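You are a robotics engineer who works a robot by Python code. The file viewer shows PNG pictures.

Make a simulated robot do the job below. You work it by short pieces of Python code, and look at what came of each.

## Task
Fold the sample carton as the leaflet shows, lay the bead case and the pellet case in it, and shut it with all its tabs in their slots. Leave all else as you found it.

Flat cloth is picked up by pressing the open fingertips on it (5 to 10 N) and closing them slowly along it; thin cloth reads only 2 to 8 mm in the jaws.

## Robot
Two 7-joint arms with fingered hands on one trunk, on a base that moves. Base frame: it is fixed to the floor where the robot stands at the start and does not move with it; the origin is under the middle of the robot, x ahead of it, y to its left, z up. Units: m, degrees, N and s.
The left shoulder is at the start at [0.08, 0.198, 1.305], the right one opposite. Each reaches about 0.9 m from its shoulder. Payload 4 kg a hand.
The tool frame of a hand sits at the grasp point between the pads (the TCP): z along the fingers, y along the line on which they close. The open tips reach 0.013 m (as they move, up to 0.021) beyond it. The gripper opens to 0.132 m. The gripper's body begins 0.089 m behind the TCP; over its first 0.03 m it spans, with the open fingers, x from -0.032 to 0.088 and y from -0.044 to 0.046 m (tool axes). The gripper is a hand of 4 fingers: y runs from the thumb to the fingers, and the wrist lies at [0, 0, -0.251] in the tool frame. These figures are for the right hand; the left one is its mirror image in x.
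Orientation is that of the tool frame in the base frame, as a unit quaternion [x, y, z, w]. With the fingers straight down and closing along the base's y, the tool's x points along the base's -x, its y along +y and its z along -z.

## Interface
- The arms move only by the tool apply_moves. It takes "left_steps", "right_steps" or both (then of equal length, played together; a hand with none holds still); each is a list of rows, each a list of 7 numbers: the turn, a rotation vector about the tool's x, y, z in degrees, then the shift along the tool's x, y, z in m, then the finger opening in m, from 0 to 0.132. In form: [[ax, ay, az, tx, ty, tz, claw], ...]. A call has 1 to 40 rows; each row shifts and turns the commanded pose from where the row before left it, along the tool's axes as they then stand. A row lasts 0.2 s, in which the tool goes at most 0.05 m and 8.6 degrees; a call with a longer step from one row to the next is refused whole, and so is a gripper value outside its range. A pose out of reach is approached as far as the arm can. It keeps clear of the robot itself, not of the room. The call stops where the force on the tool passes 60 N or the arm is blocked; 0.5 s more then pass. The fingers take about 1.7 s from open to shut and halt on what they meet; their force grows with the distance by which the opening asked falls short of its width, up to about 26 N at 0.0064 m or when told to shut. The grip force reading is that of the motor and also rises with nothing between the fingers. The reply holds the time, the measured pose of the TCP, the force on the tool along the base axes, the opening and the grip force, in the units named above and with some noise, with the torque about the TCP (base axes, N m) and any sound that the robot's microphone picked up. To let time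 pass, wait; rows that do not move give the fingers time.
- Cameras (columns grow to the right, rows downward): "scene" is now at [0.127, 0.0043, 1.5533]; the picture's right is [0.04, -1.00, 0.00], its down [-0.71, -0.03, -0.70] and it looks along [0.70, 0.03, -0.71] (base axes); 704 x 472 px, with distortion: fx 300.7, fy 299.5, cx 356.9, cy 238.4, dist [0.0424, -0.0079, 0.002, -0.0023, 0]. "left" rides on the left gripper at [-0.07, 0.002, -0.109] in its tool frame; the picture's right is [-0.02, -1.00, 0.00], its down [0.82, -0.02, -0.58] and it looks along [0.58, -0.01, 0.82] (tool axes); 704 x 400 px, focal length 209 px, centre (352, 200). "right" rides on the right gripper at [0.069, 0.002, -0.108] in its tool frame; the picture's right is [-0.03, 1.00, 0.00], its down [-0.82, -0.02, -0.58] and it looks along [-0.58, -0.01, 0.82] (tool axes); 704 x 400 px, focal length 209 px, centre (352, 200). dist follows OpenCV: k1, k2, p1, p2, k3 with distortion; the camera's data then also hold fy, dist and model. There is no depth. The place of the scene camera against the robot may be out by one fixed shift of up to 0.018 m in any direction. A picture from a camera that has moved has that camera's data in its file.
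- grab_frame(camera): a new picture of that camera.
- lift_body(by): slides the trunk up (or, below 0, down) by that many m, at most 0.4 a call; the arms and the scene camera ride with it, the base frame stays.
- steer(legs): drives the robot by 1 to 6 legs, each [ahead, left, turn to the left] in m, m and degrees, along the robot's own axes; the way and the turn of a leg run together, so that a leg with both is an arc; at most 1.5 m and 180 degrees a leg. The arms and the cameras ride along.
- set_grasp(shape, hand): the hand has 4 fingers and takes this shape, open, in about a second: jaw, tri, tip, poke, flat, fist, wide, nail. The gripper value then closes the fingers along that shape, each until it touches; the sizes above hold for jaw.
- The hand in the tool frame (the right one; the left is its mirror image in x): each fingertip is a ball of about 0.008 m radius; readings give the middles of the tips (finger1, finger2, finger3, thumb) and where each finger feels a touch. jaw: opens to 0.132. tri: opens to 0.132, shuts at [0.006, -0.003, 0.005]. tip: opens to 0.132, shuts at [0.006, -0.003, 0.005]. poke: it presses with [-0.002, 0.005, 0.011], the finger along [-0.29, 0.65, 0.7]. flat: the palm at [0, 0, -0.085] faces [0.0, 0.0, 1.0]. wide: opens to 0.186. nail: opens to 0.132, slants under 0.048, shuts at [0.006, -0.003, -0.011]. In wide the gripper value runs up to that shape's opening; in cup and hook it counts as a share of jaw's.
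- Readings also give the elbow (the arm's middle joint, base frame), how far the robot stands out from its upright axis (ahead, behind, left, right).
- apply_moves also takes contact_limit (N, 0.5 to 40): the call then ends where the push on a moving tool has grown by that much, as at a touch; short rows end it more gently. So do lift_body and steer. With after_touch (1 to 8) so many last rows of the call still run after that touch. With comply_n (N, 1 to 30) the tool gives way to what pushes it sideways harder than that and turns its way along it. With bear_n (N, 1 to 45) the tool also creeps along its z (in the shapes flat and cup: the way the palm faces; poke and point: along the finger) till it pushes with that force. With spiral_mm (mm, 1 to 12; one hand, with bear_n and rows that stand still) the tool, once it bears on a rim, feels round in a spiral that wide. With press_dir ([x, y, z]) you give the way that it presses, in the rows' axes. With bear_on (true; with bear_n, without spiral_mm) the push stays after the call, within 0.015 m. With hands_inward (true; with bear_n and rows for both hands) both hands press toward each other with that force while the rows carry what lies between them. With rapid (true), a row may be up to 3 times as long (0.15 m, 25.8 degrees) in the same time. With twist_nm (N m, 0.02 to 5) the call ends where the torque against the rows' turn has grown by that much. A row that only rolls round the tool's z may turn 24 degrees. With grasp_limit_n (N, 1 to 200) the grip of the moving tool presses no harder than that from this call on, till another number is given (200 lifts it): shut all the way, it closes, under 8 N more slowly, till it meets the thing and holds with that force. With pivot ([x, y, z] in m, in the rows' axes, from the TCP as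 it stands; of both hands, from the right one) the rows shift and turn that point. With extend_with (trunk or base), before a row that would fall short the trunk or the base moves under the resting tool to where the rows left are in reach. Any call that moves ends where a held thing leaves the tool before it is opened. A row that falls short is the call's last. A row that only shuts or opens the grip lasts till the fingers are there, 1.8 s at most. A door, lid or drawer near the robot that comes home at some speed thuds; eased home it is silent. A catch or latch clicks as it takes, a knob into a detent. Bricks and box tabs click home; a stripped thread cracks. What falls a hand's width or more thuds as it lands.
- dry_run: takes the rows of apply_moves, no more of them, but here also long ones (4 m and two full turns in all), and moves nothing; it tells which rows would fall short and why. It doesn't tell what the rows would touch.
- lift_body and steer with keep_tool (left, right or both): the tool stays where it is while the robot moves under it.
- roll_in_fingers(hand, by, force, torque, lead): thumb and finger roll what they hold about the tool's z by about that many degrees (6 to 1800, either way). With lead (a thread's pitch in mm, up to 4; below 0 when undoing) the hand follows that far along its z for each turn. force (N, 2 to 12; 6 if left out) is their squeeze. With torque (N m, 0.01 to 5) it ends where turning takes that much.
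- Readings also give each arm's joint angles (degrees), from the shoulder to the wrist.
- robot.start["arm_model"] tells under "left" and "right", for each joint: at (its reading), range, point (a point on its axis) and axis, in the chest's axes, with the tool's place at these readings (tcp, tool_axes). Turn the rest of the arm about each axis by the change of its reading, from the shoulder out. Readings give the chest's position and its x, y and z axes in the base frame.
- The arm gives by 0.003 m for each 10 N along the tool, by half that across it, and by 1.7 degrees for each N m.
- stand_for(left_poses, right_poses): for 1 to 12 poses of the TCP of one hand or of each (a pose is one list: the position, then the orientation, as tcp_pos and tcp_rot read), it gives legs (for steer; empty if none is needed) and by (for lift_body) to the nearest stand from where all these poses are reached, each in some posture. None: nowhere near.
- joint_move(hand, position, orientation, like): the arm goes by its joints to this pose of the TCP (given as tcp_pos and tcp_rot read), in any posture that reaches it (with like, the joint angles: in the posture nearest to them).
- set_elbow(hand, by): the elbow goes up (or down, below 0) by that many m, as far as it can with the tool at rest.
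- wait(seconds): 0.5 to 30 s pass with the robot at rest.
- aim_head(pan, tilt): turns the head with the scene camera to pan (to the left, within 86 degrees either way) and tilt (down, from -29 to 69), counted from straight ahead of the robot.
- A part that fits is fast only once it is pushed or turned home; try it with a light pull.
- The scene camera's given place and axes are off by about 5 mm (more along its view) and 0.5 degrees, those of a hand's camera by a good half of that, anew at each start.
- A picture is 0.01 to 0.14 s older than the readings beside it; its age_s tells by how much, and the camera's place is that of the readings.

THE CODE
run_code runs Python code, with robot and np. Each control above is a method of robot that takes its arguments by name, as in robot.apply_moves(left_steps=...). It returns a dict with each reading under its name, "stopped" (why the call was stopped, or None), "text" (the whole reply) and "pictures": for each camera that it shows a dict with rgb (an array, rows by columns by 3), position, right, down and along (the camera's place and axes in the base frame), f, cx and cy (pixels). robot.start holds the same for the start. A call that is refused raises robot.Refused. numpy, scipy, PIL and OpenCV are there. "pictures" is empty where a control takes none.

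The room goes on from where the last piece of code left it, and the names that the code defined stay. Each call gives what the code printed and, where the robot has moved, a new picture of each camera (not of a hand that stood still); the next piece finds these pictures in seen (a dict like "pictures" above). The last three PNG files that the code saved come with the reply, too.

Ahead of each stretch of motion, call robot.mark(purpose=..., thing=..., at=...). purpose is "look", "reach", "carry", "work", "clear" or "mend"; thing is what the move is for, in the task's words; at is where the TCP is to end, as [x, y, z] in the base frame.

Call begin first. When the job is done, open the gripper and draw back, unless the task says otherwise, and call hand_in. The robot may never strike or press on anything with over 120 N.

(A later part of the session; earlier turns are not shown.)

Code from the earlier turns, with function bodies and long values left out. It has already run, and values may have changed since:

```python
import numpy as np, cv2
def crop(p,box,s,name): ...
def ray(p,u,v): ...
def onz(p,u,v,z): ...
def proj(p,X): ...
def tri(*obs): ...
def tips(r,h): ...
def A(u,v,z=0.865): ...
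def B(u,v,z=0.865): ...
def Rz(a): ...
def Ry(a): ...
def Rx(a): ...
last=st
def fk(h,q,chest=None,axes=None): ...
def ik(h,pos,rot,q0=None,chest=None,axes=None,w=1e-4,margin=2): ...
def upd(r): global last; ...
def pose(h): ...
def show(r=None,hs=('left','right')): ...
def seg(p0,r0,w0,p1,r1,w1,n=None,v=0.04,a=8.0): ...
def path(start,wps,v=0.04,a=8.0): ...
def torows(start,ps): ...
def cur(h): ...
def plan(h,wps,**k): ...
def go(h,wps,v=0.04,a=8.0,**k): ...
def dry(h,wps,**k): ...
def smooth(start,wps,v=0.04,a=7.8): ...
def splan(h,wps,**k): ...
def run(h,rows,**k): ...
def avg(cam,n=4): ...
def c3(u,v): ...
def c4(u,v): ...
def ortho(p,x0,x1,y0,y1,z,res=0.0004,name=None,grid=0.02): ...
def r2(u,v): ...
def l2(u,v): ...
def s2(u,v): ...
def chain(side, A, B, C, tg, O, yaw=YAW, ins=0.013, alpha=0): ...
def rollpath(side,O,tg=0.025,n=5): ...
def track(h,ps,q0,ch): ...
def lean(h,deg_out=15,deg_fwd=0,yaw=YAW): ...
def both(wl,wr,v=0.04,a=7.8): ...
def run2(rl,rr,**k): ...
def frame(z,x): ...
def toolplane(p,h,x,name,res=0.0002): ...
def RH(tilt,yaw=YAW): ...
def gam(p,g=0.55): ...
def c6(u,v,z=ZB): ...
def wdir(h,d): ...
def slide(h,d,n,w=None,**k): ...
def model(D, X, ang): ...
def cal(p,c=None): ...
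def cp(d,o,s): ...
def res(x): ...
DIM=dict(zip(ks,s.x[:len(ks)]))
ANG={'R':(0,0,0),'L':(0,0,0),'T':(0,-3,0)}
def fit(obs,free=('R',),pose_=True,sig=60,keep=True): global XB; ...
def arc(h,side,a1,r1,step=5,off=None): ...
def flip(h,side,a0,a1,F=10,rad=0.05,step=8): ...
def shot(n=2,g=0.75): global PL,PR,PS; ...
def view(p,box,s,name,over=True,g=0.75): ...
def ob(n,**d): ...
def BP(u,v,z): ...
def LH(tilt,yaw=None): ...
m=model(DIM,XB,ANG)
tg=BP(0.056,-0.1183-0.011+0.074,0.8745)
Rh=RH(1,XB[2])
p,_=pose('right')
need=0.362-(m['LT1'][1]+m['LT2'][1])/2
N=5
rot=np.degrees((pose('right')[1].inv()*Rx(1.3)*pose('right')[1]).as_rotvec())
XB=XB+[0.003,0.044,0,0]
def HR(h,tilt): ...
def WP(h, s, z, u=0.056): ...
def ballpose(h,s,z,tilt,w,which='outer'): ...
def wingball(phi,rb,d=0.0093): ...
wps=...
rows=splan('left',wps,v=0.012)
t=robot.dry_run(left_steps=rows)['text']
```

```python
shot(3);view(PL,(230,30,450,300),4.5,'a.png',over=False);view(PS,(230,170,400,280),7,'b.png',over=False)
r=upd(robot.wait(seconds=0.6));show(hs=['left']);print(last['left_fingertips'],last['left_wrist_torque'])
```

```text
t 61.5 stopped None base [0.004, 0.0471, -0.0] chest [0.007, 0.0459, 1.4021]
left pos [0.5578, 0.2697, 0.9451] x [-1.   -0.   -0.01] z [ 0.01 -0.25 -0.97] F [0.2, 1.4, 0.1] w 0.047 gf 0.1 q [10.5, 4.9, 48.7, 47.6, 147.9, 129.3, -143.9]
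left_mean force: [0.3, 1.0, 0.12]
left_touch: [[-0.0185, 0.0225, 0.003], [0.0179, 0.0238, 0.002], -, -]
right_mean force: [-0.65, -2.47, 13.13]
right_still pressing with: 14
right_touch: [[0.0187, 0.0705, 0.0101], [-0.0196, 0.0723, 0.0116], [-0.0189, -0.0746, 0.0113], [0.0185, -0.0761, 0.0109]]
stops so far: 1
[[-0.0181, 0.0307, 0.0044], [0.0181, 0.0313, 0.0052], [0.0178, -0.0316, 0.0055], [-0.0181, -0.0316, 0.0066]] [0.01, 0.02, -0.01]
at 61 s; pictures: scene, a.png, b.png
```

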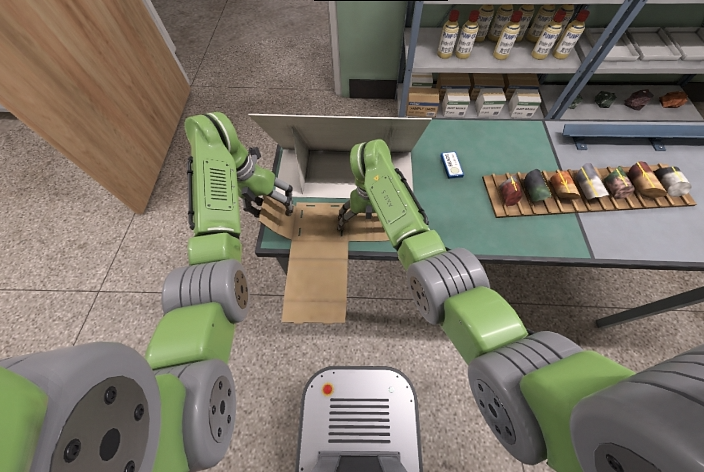

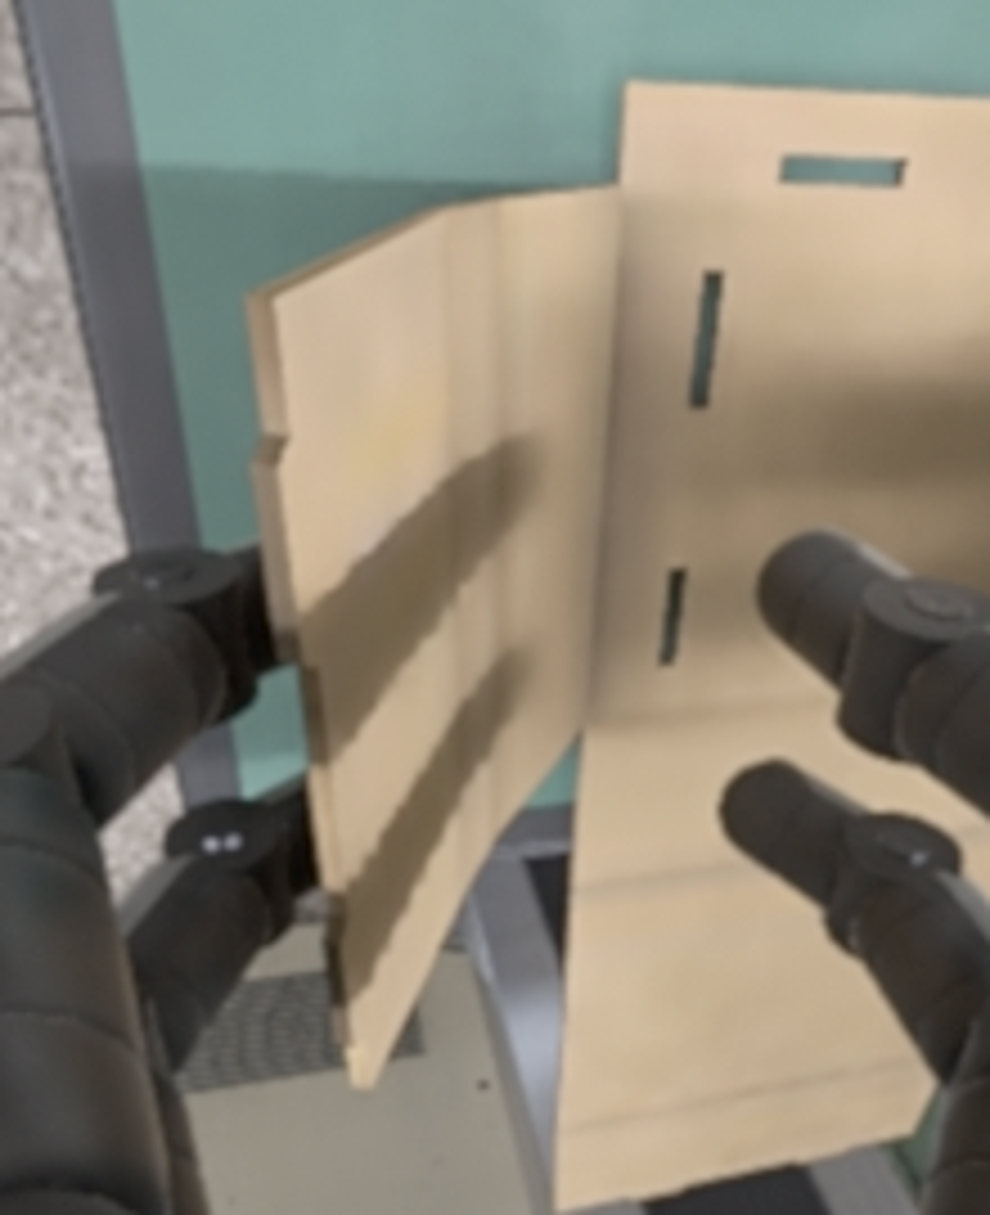

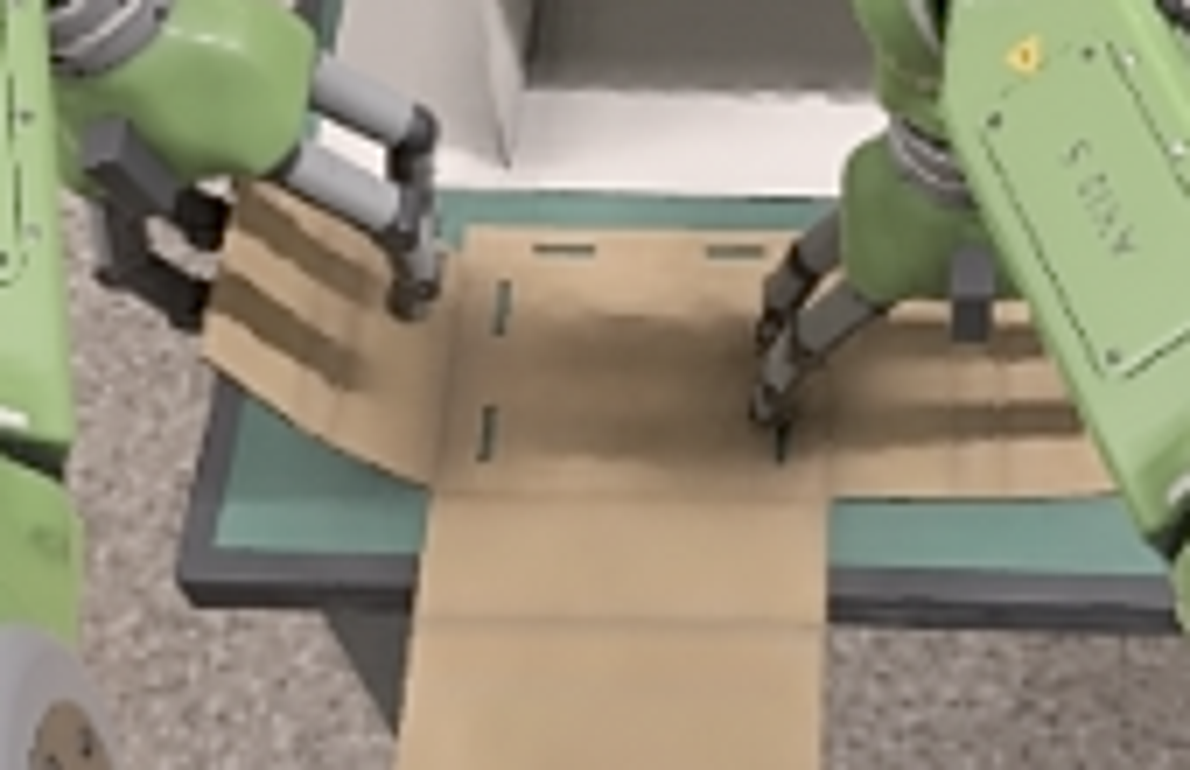

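```python
fit([ob('a',bFL=(626,80),LAf=(620,185),LBf=(498,199),LCf=(446,210),LDf=(273,298),LDn=(375,1087),bNL=(584,732),LS3=(713,272),LS2=(698,406),LS1=(678,568),LS0=(667,663)),
     ob('b',LDn=(205,355),bNL=(431,487),bNR=(829,498),bFL=(467,227),LCn=(290,420),LBn=(335,446))],free=('L',))
wps=[ballpose('left',*wingball(ph,rb),tl,w) for ph,rb,tl,w in((70,0.090,-7,0.034),(85,0.088,0,0.022),(102,0.087,8,0.014))]
rows=splan('left',wps,v=0.015,a=5);t=robot.dry_run(left_steps=rows)['text'];print(len(rows),t.split('\n')[0])
if 'fall short' not in t:
    robot.mark(purpose='work',thing='sample carton',at=list(wps[-1][0]))
    run('left',rows+[[0,0,0,0,0,0,0.014]]*2);show();ANG['L']=(95,10,5)
    shot(3);view(PL,(230,30,500,330),4,'a.png',over=False);view(PS,(230,140,400,280),7,'b.png',over=False)
```

```text
pose [ 0.5021  0.0812 -0.3281  0.8622] {'L': array([52.2,  8.5,  2.8])} rms 0.53
5 every row is in reach
t 63.4 stopped None base [0.004, 0.0471, -0.0] chest [0.0072, 0.0455, 1.4021]
left pos [0.5595, 0.214, 0.9508] x [-1.    0.01  0.  ] z [-0.    0.14 -0.99] F [1.5, 1.3, -0.9] w 0.0242 gf 26.0 q [-7.8, 4.1, 51.7, 46.6, 124.7, 130.0, -131.4]
right pos [0.5588, 0.0313, 0.872] x [ 1.   -0.    0.01] z [ 0.01  0.02 -1.  ] F [-0.1, -2.9, 12.4] w 0.1315 gf 0.1 q [-20.8, 14.9, 36.8, 37.7, 146.5, 107.2, -103.3]
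left_mean force: [0.12, 1.72, -0.02]
left_touch: [[-0.0184, -0.0003, -0.0009], [0.0183, -0.0009, -0.0013], [0.018, -0.0028, -0.0015], [-0.0179, -0.0031, -0.002]]
right_mean force: [-0.68, -1.75, 14.1]
right_still pressing with: 14
right_touch: [[0.0183, 0.0701, 0.0099], [-0.0186, 0.0719, 0.0106], [-0.0193, -0.076, 0.0112], [0.0181, -0.077, 0.0105]]
left joints allow a turn about the tool's z of: [50.0, -320.0]
stops so far: 1
at 63 s; pictures: scene, left, a.png, b.png
```

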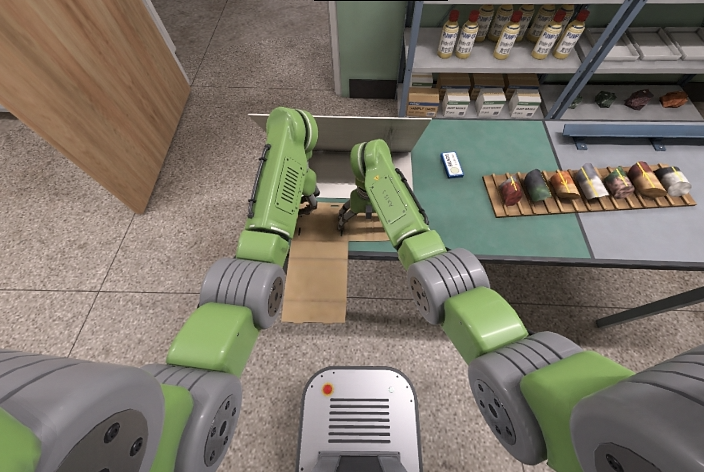

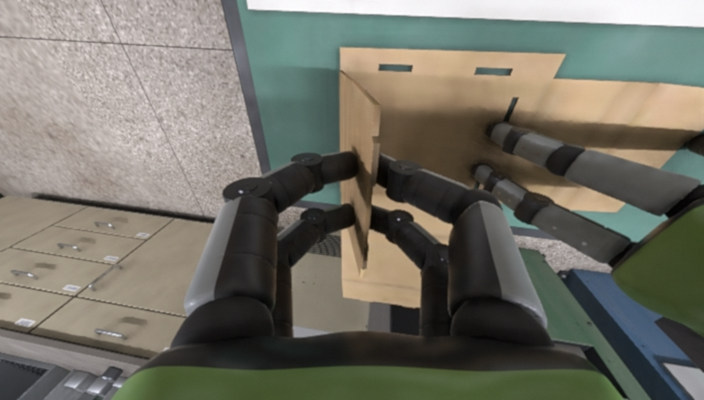

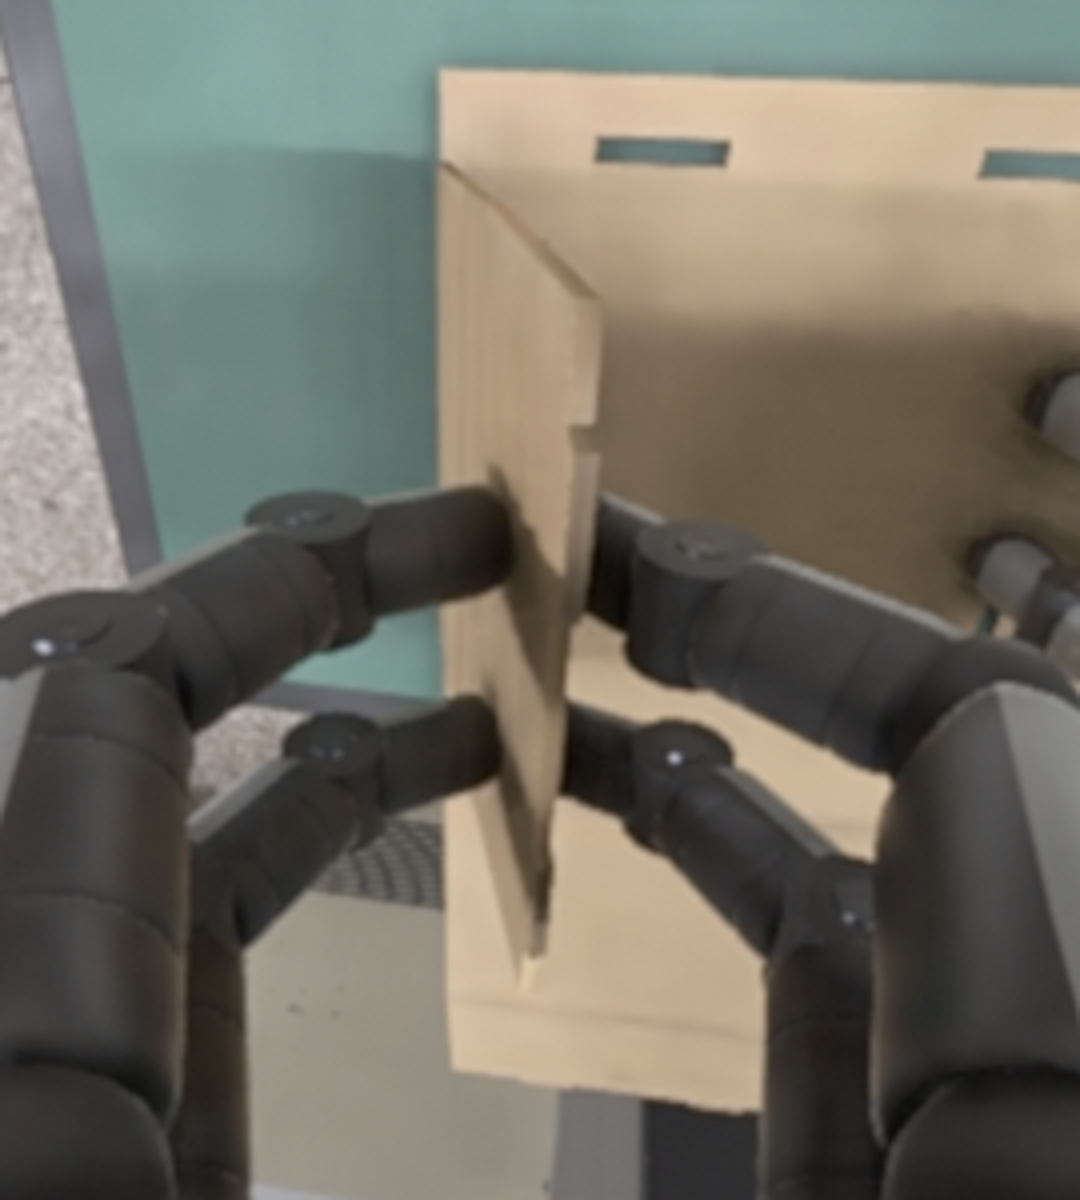

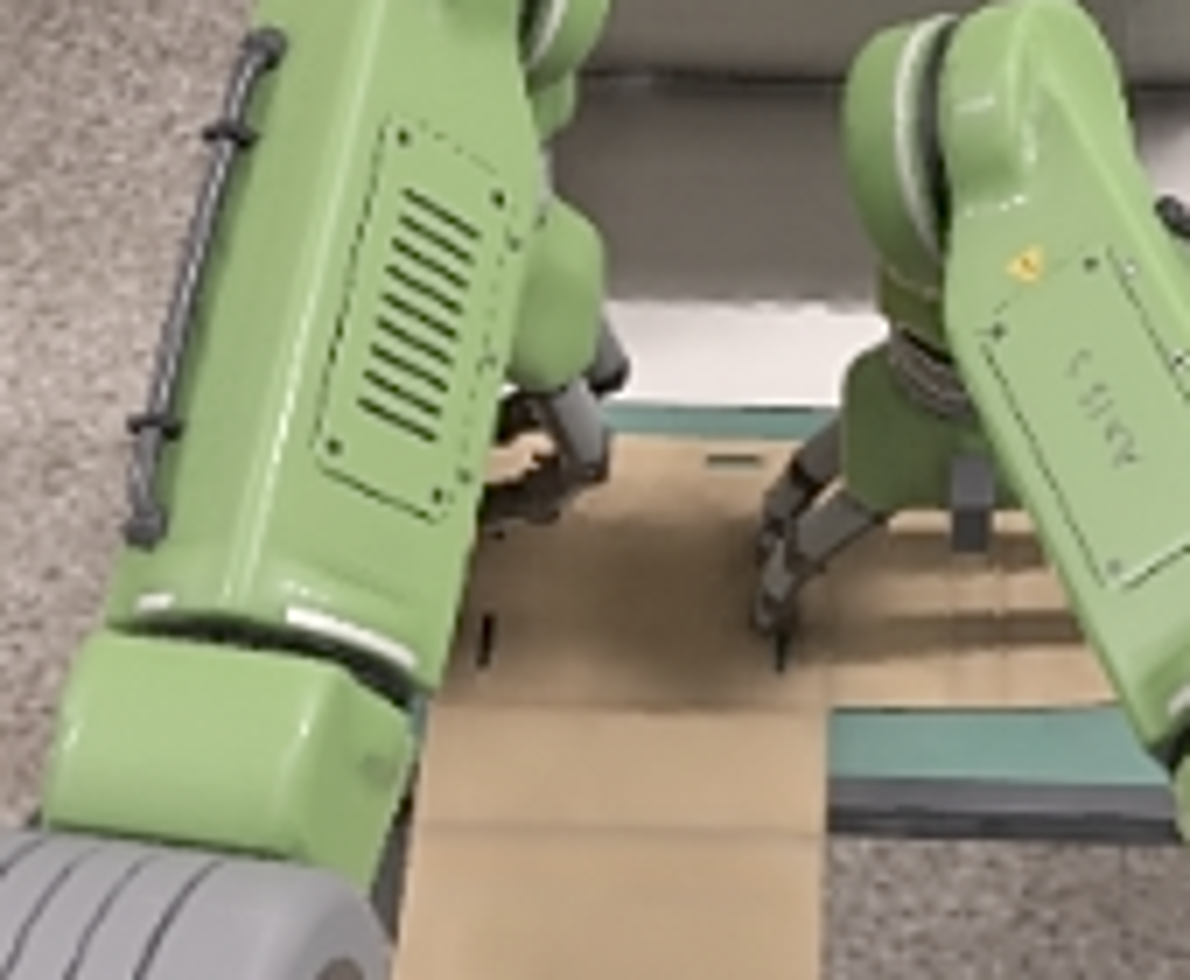

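```python
print(last['left_fingertips'])
fit([ob('a',bFL=(441,69),LDf=(600,297),LDn=(536,985),LAf=(443,163),LF0=(596,150),LF1=(730,153),LCf=(490,200))],free=('L',))
def sz(h,X):
    q=Rz(-XB[2]).apply(np.array(X)-[XB[0],XB[1],0.8615]);return np.array([DIM['Wd']-q[1] if h=='left' else q[1],q[2],q[0]])
print('tips',[sz('left',t) for t in tips(last,'left')])
m=model(DIM,XB,ANG);print([sz('left',m[k]) for k in('LBn','LCn','LDn')])
view(PL,(230,30,500,330),4,'a.png')
for tl in(40,50,58):
    q,e,a=ik('left',WP('left',0.025,0.075),LH(tl));print(tl,q.round(0),round(e,4),fk('left',q)[2][5])
```

```text
[[-0.0187, 0.0061, -0.0021], [0.0179, 0.0063, -0.0023], [0.0183, -0.0091, -0.0007], [-0.0183, -0.0079, -0.0012]]
pose [ 0.503   0.0813 -0.2226  0.8622] {'L': array([101.6,  16.3,  -6.8])} rms 0.27
tips [array([0.0196, 0.0922, 0.0747]), array([0.0193, 0.0925, 0.0381]), array([0.0343, 0.0887, 0.0376]), array([0.0333, 0.0893, 0.0742])]
[array([ 0.0098,  0.0484, -0.    ]), array([ 0.0193,  0.0663, -0.    ]), array([0.036 , 0.1095, 0.0033])]
40 [ -22.   16.   39.   32.   97.  128. -117.] 0.0 [0.5589 0.0526 1.1289]
50 [ -25.   24.   31.   26.   88.  129. -113.] 0.0 [0.5588 0.0217 1.0979]
58 [ -27.   33.   19.   22.   83.  129. -108.] 0.0 [0.5587 0.0011 1.0696]
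at 63 s; pictures: a.png
```

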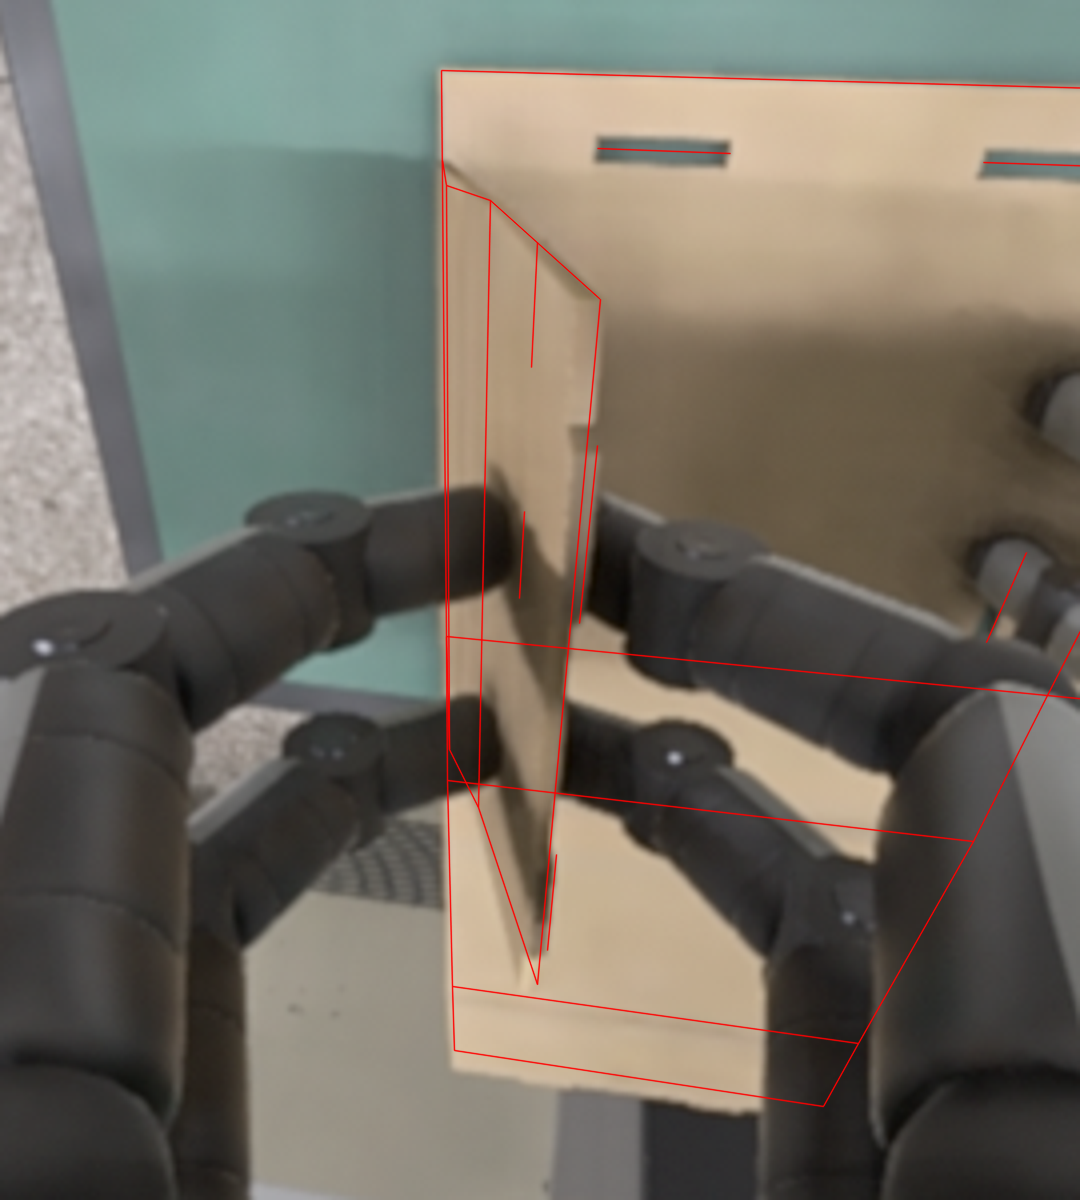

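```python
p,Rh=pose('right');tg=BP(0.056,-0.178,0.875);Rh=RH(-0.8,XB[2])
robot.mark(purpose='reach',thing='sample carton',at=list(tg))
run('right',splan('right',[(p+[0,-0.012,0.018],None,None),(tg+[0,0.008,0.016],Rh,None),(tg+[0,0,0.008],Rh,None)],v=0.03))
upd(robot.apply_moves(right_steps=[[0,0,0,0,0,0.002,0.132]]*3+[[0,0,0,0,0,0,0.132]]*2,bear_n=14,bear_on=True));show();print(last['left_fingertips'])
shot(3);view(PL,(230,30,600,330),3,'a.png');view(PR,(0,20,400,330),3,'b.png')
```

```text
t 66.8 stopped None base [0.004, 0.0471, -0.0] chest [0.0065, 0.0446, 1.4024]
left pos [0.5582, 0.214, 0.9505] x [-1.    0.01  0.  ] z [-0.    0.14 -0.99] F [-0.2, 0.0, 0.3] w 0.0241 gf 26.2 q [-7.8, 4.2, 51.6, 46.5, 124.9, 129.9, -131.5]
right pos [0.5574, -0.0952, 0.8723] x [1. 0. 0.] z [ 0.    0.02 -1.  ] F [-5.1, -2.3, 15.7] w 0.1316 gf 0.0 q [-6.3, 6.0, 43.6, 41.5, 145.0, 110.6, -119.7]
left_mean force: [-0.22, -0.05, 0.57]
left_touch: [[-0.0176, -0.0012, -0.0019], [0.0189, 0.0015, -0.0012], [0.0179, -0.0017, -0.0019], [-0.0188, -0.0039, -0.0006]]
right_mean force: [-3.57, -2.83, 16.51]
right_still pressing with: 14
right_touch: [[0.0182, 0.0756, 0.0117], [-0.0178, 0.075, 0.0109], [-0.0188, -0.0746, 0.0106], [0.0178, -0.0774, 0.0109]]
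right joints allow a turn about the tool's z of: [290.0, -50.0]
stops so far: 1
[[-0.0171, 0.0057, -0.0023], [0.0179, 0.0063, -0.0023], [0.0184, -0.0067, -0.0008], [-0.0183, -0.0079, -0.0012]]
at 67 s; pictures: scene, right, a.png, b.png
```

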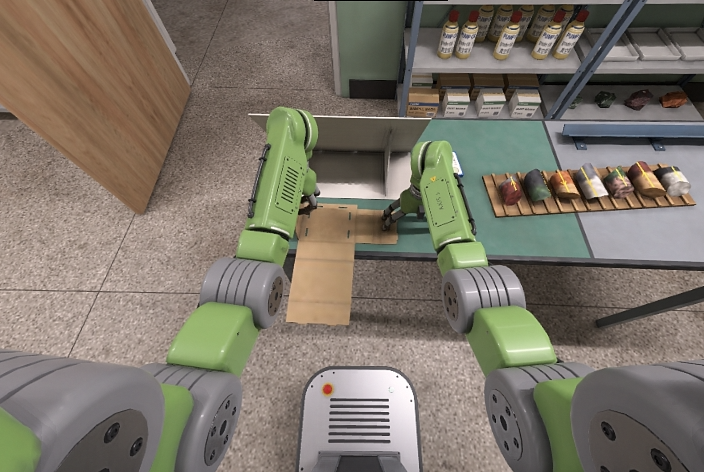

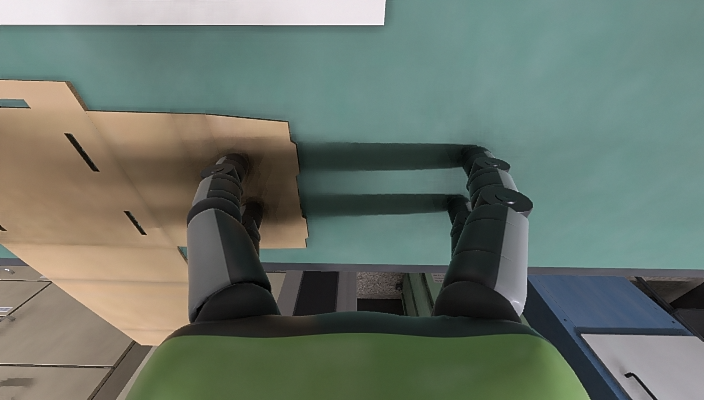

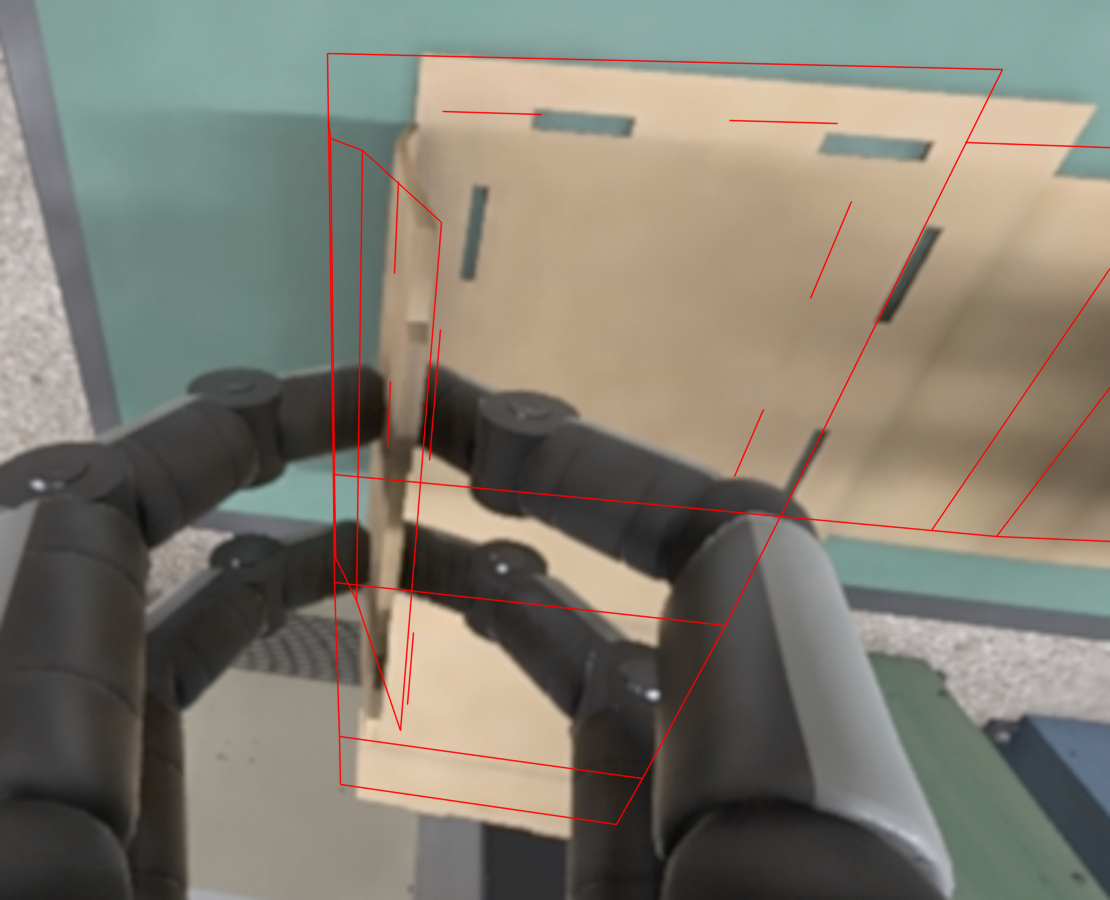

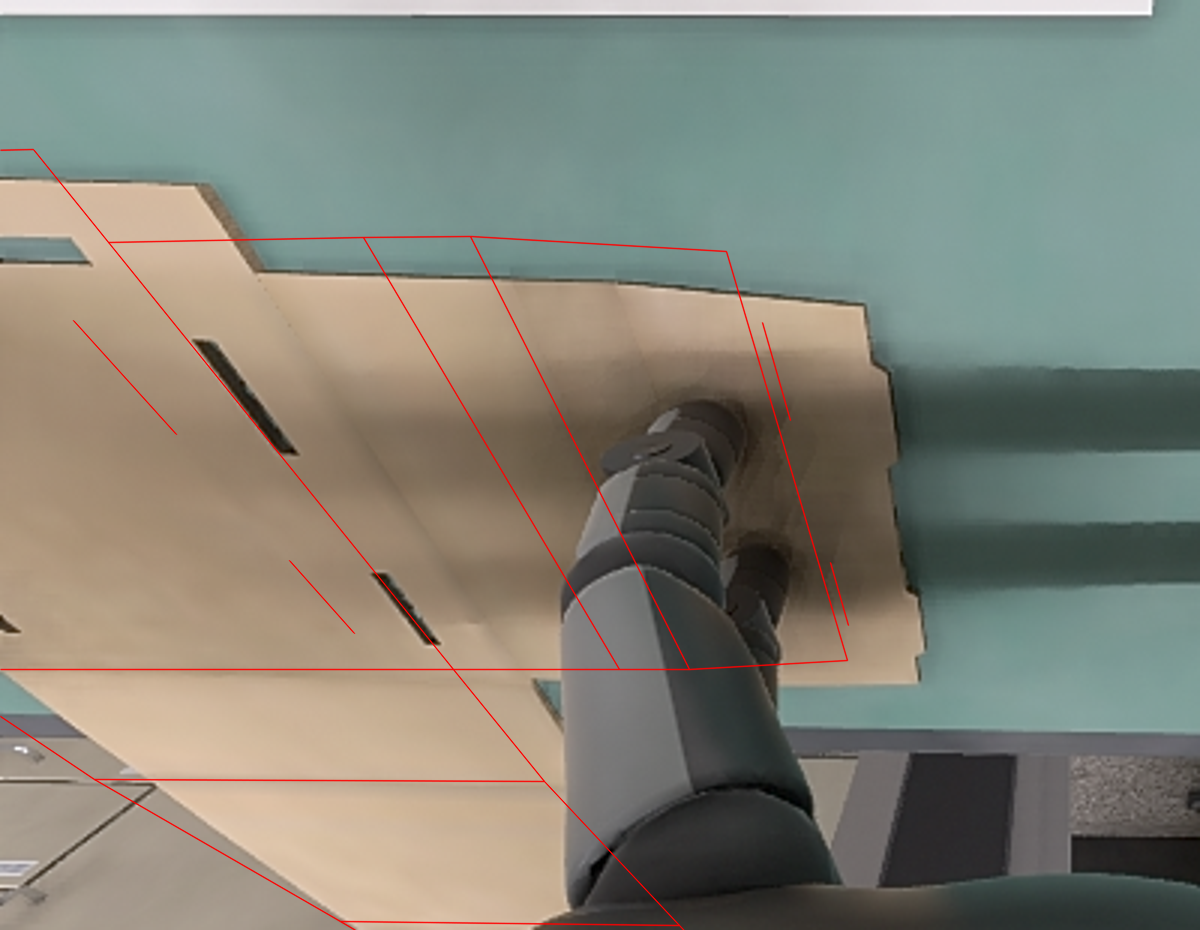

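```python
XB=XB+[-0.005,-0.024,-2,0];ANG['L']=(83,5,5)
fit([ob('a',bFL=(421,54),bFR=(1096,105),RAf=(1055,175),LAf=(417,128),LS3=(481,186),LS2=(468,280),RS3=(934,229),RS2=(884,321),LDf=(432,226),LDn=(384,728)),
     ob('b',bFR=(197,185),RAf=(257,273),RDf=(864,306),RDn=(918,682),RS3=(203,340),RS2=(290,454),bNR=(533,680))],free=('L',))
def chain2(A,B,C,t):
    a=np.radians(np.cumsum([A,B,C]));L=np.array([DIM['LA'],DIM['LB'],t]);return np.array([-(L*np.cos(a)).sum(),(L*np.sin(a)).sum()])
pc=np.mean([sz('left',t) for t in tips(last,'left')],0);print(pc,chain2(*ANG['L'],0.0255))
def pinchpose(h,A,B,C,tilt,tg,u=0.056,zo=-0.0015,d=(0,0)):
    r=HR(h,tilt);s,z=chain2(A,B,C,tg)+d;return WP(h,s,z,u)-r.apply([0,0,zo]),r,0.0
wps=[pinchpose('left',*k,0.024,u=pc[2]) for k in((84,15,15,26),(72,20,40,42),(58,20,62,53))]
rows=splan('left',wps,a=5);t=robot.dry_run(left_steps=rows)['text'];print(len(rows),t.split('\n')[0])
if 'fall short' not in t:
    robot.mark(purpose='work',thing='sample carton',at=list(wps[-1][0]))
    run('left',rows+[[0,0,0,0,0,0,0]]*2);show();ANG['L']=(58,20,62);print(last['left_fingertips'])
    shot(3);view(PL,(200,30,560,330),3.3,'a.png');view(PS,(230,140,400,280),7,'b.png')
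```

```text
pose [ 0.4971  0.0618 -2.2718  0.8622] {'L': array([75.9, 20.1, 21.4])} rms 0.69
[0.0046 0.0905 0.0548] [0.002 0.09 ]
9 every row is in reach
t 69.5 stopped None base [0.004, 0.0471, -0.0] chest [0.0069, 0.0444, 1.4024]
left pos [0.5594, 0.2293, 0.9401] x [-1.    0.04 -0.01] z [ 0.04  0.8  -0.6 ] F [0.8, 0.4, 3.8] w 0.024 gf 25.9 q [-24.8, 20.3, 34.6, 25.4, 86.1, 126.3, -112.8]
right pos [0.5576, -0.0951, 0.8728] x [ 1.  0. -0.] z [-0.    0.01 -1.  ] F [-1.8, -0.6, 13.4] w 0.1316 gf 0.1 q [-6.3, 6.0, 43.7, 41.4, 144.9, 110.8, -119.8]
left_mean force: [0.86, 0.8, 4.77]
left_touch: [[-0.0171, 0.0008, -0.0018], [0.0177, 0.0012, -0.0022], [0.018, -0.0015, -0.0007], [-0.0179, -0.0032, -0.001]]
right_mean force: [-2.63, -1.14, 13.48]
right_still pressing with: 14
right_touch: [[0.0175, 0.0743, 0.0112], [-0.0175, 0.0745, 0.0121], [-0.0183, -0.0741, 0.0118], [0.0179, -0.0765, 0.0108]]
left joints allow a turn about the tool's z of: [70.0, -290.0]
stops so far: 1
[[-0.0172, 0.0059, -0.002], [0.0179, 0.0063, -0.0023], [0.0174, -0.0068, -0.0025], [-0.0183, -0.0082, -0.0023]]
at 70 s; pictures: scene, left, a.png, b.png
```

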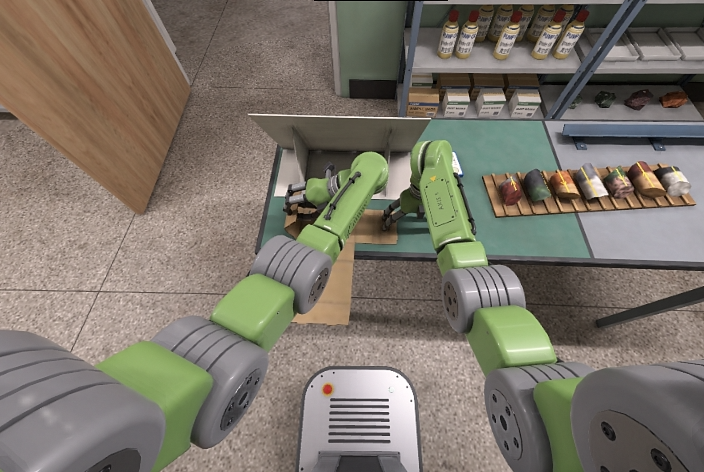

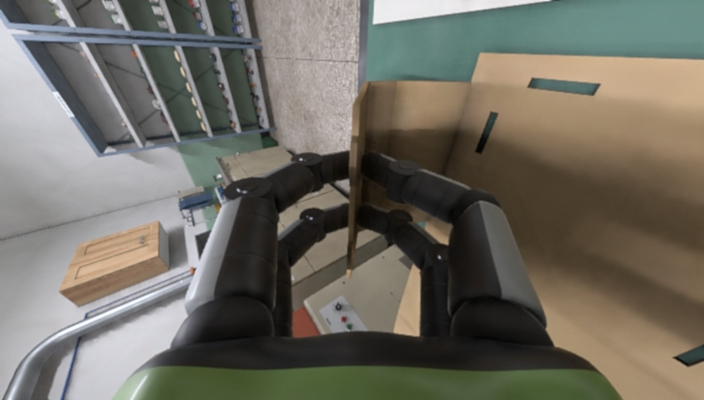

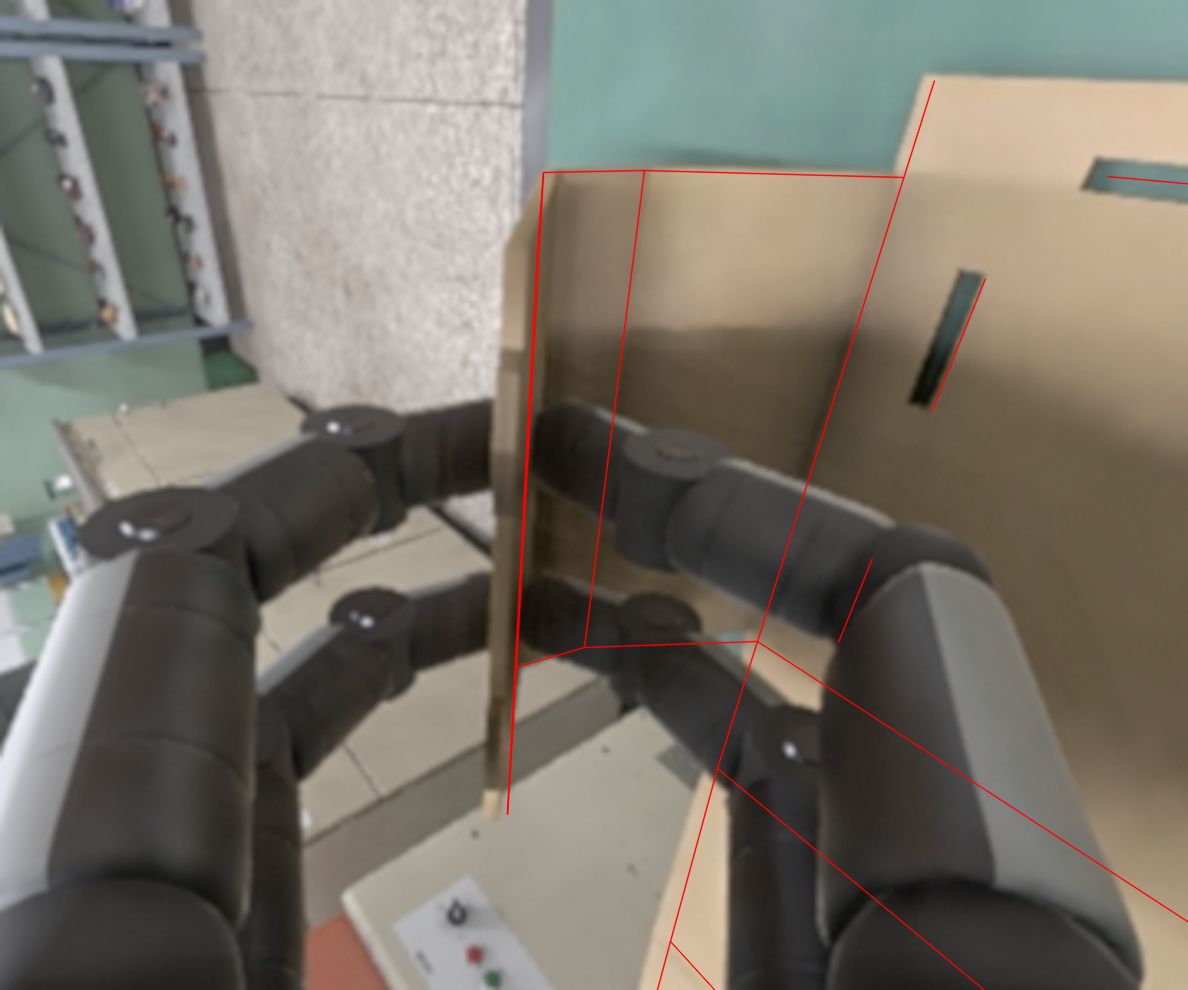

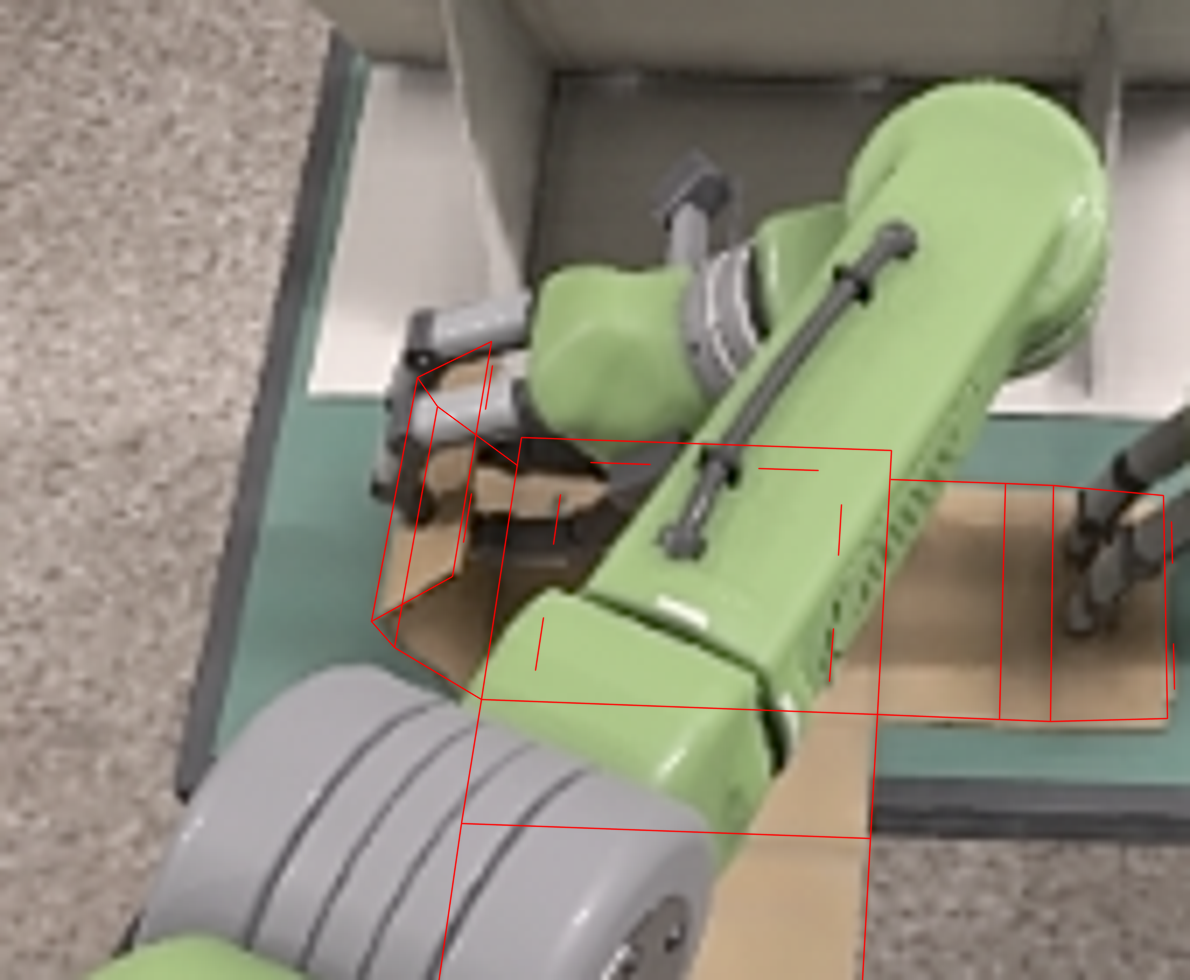

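```python
fit([ob('a',bFL=(923,76),LAf=(897,175),LBf=(655,171),LCf=(560,177),LDf=(528,248),LDn=(503,812),LS3=(971,272),LS2=(920,406),LF0=(1090,174)),ob('b',LCn=(378,617),LDn=(452,574))],free=('L',))
pc=np.mean([sz('left',t) for t in tips(last,'left')],0);print(pc,chain2(*ANG['L'],0.024))
print(last['left_wrist_torque'])
```

```text
pose [ 0.496   0.0647 -2.8273  0.8622] {'L': array([57.1, 36.5, 42.9])} rms 1.37
[-0.0071  0.0794  0.0553] [-0.0078  0.0776]
[-0.04, -0.13, 0.08]
at 70 s; pictures: none, as the robot has not moved
```

```python
wps=[pinchpose('left',42,28,70,56,0.024,u=pc[2],d=(0.0007,0.002))]
rows=splan('left',wps,v=0.006,a=5);t=robot.dry_run(left_steps=rows)['text'];print(len(rows),t.split('\n')[0])
if 'fall short' not in t:
    robot.mark(purpose='work',thing='sample carton',at=list(wps[-1][0]))
    run('left',rows+[[0,0,0,0,0,0,0]]*2);show();ANG['L']=(42,28,70)
    shot(3);view(PL,(200,30,560,330),3.3,'a.png',g=0.6);view(PS,(250,170,370,260),10,'b.png',over=False)
```

```text
4 every row is in reach
t 70.8 stopped None base [0.004, 0.0471, -0.0] chest [0.0063, 0.0457, 1.4033]
left pos [0.5608, 0.246, 0.9303] x [-1.    0.04  0.  ] z [ 0.04  0.83 -0.56] F [1.8, 0.8, 2.5] w 0.0238 gf 25.9 q [-23.9, 22.7, 30.1, 23.9, 85.4, 123.6, -109.9]
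right pos [0.5578, -0.0948, 0.8728] x [1. 0. 0.] z [ 0.    0.02 -1.  ] F [-3.2, -1.4, 14.5] w 0.1316 gf 0.0 q [-6.3, 5.9, 43.7, 41.5, 145.0, 110.8, -119.7]
left_mean force: [1.0, 1.08, 3.38]
left_touch: [[-0.0179, 0.0005, -0.002], [0.0181, 0.0012, -0.002], [0.0184, -0.0018, -0.0011], [-0.018, -0.0035, -0.0005]]
right_mean force: [-2.4, -0.74, 14.04]
right_still pressing with: 14
right_touch: [[0.0172, 0.0742, 0.0119], [-0.0174, 0.0742, 0.0121], [-0.0189, -0.0744, 0.011], [0.0173, -0.0757, 0.0104]]
left joints allow a turn about the tool's z of: [70.0, -290.0]
stops so far: 1
at 71 s; pictures: scene, left, a.png, b.png
```

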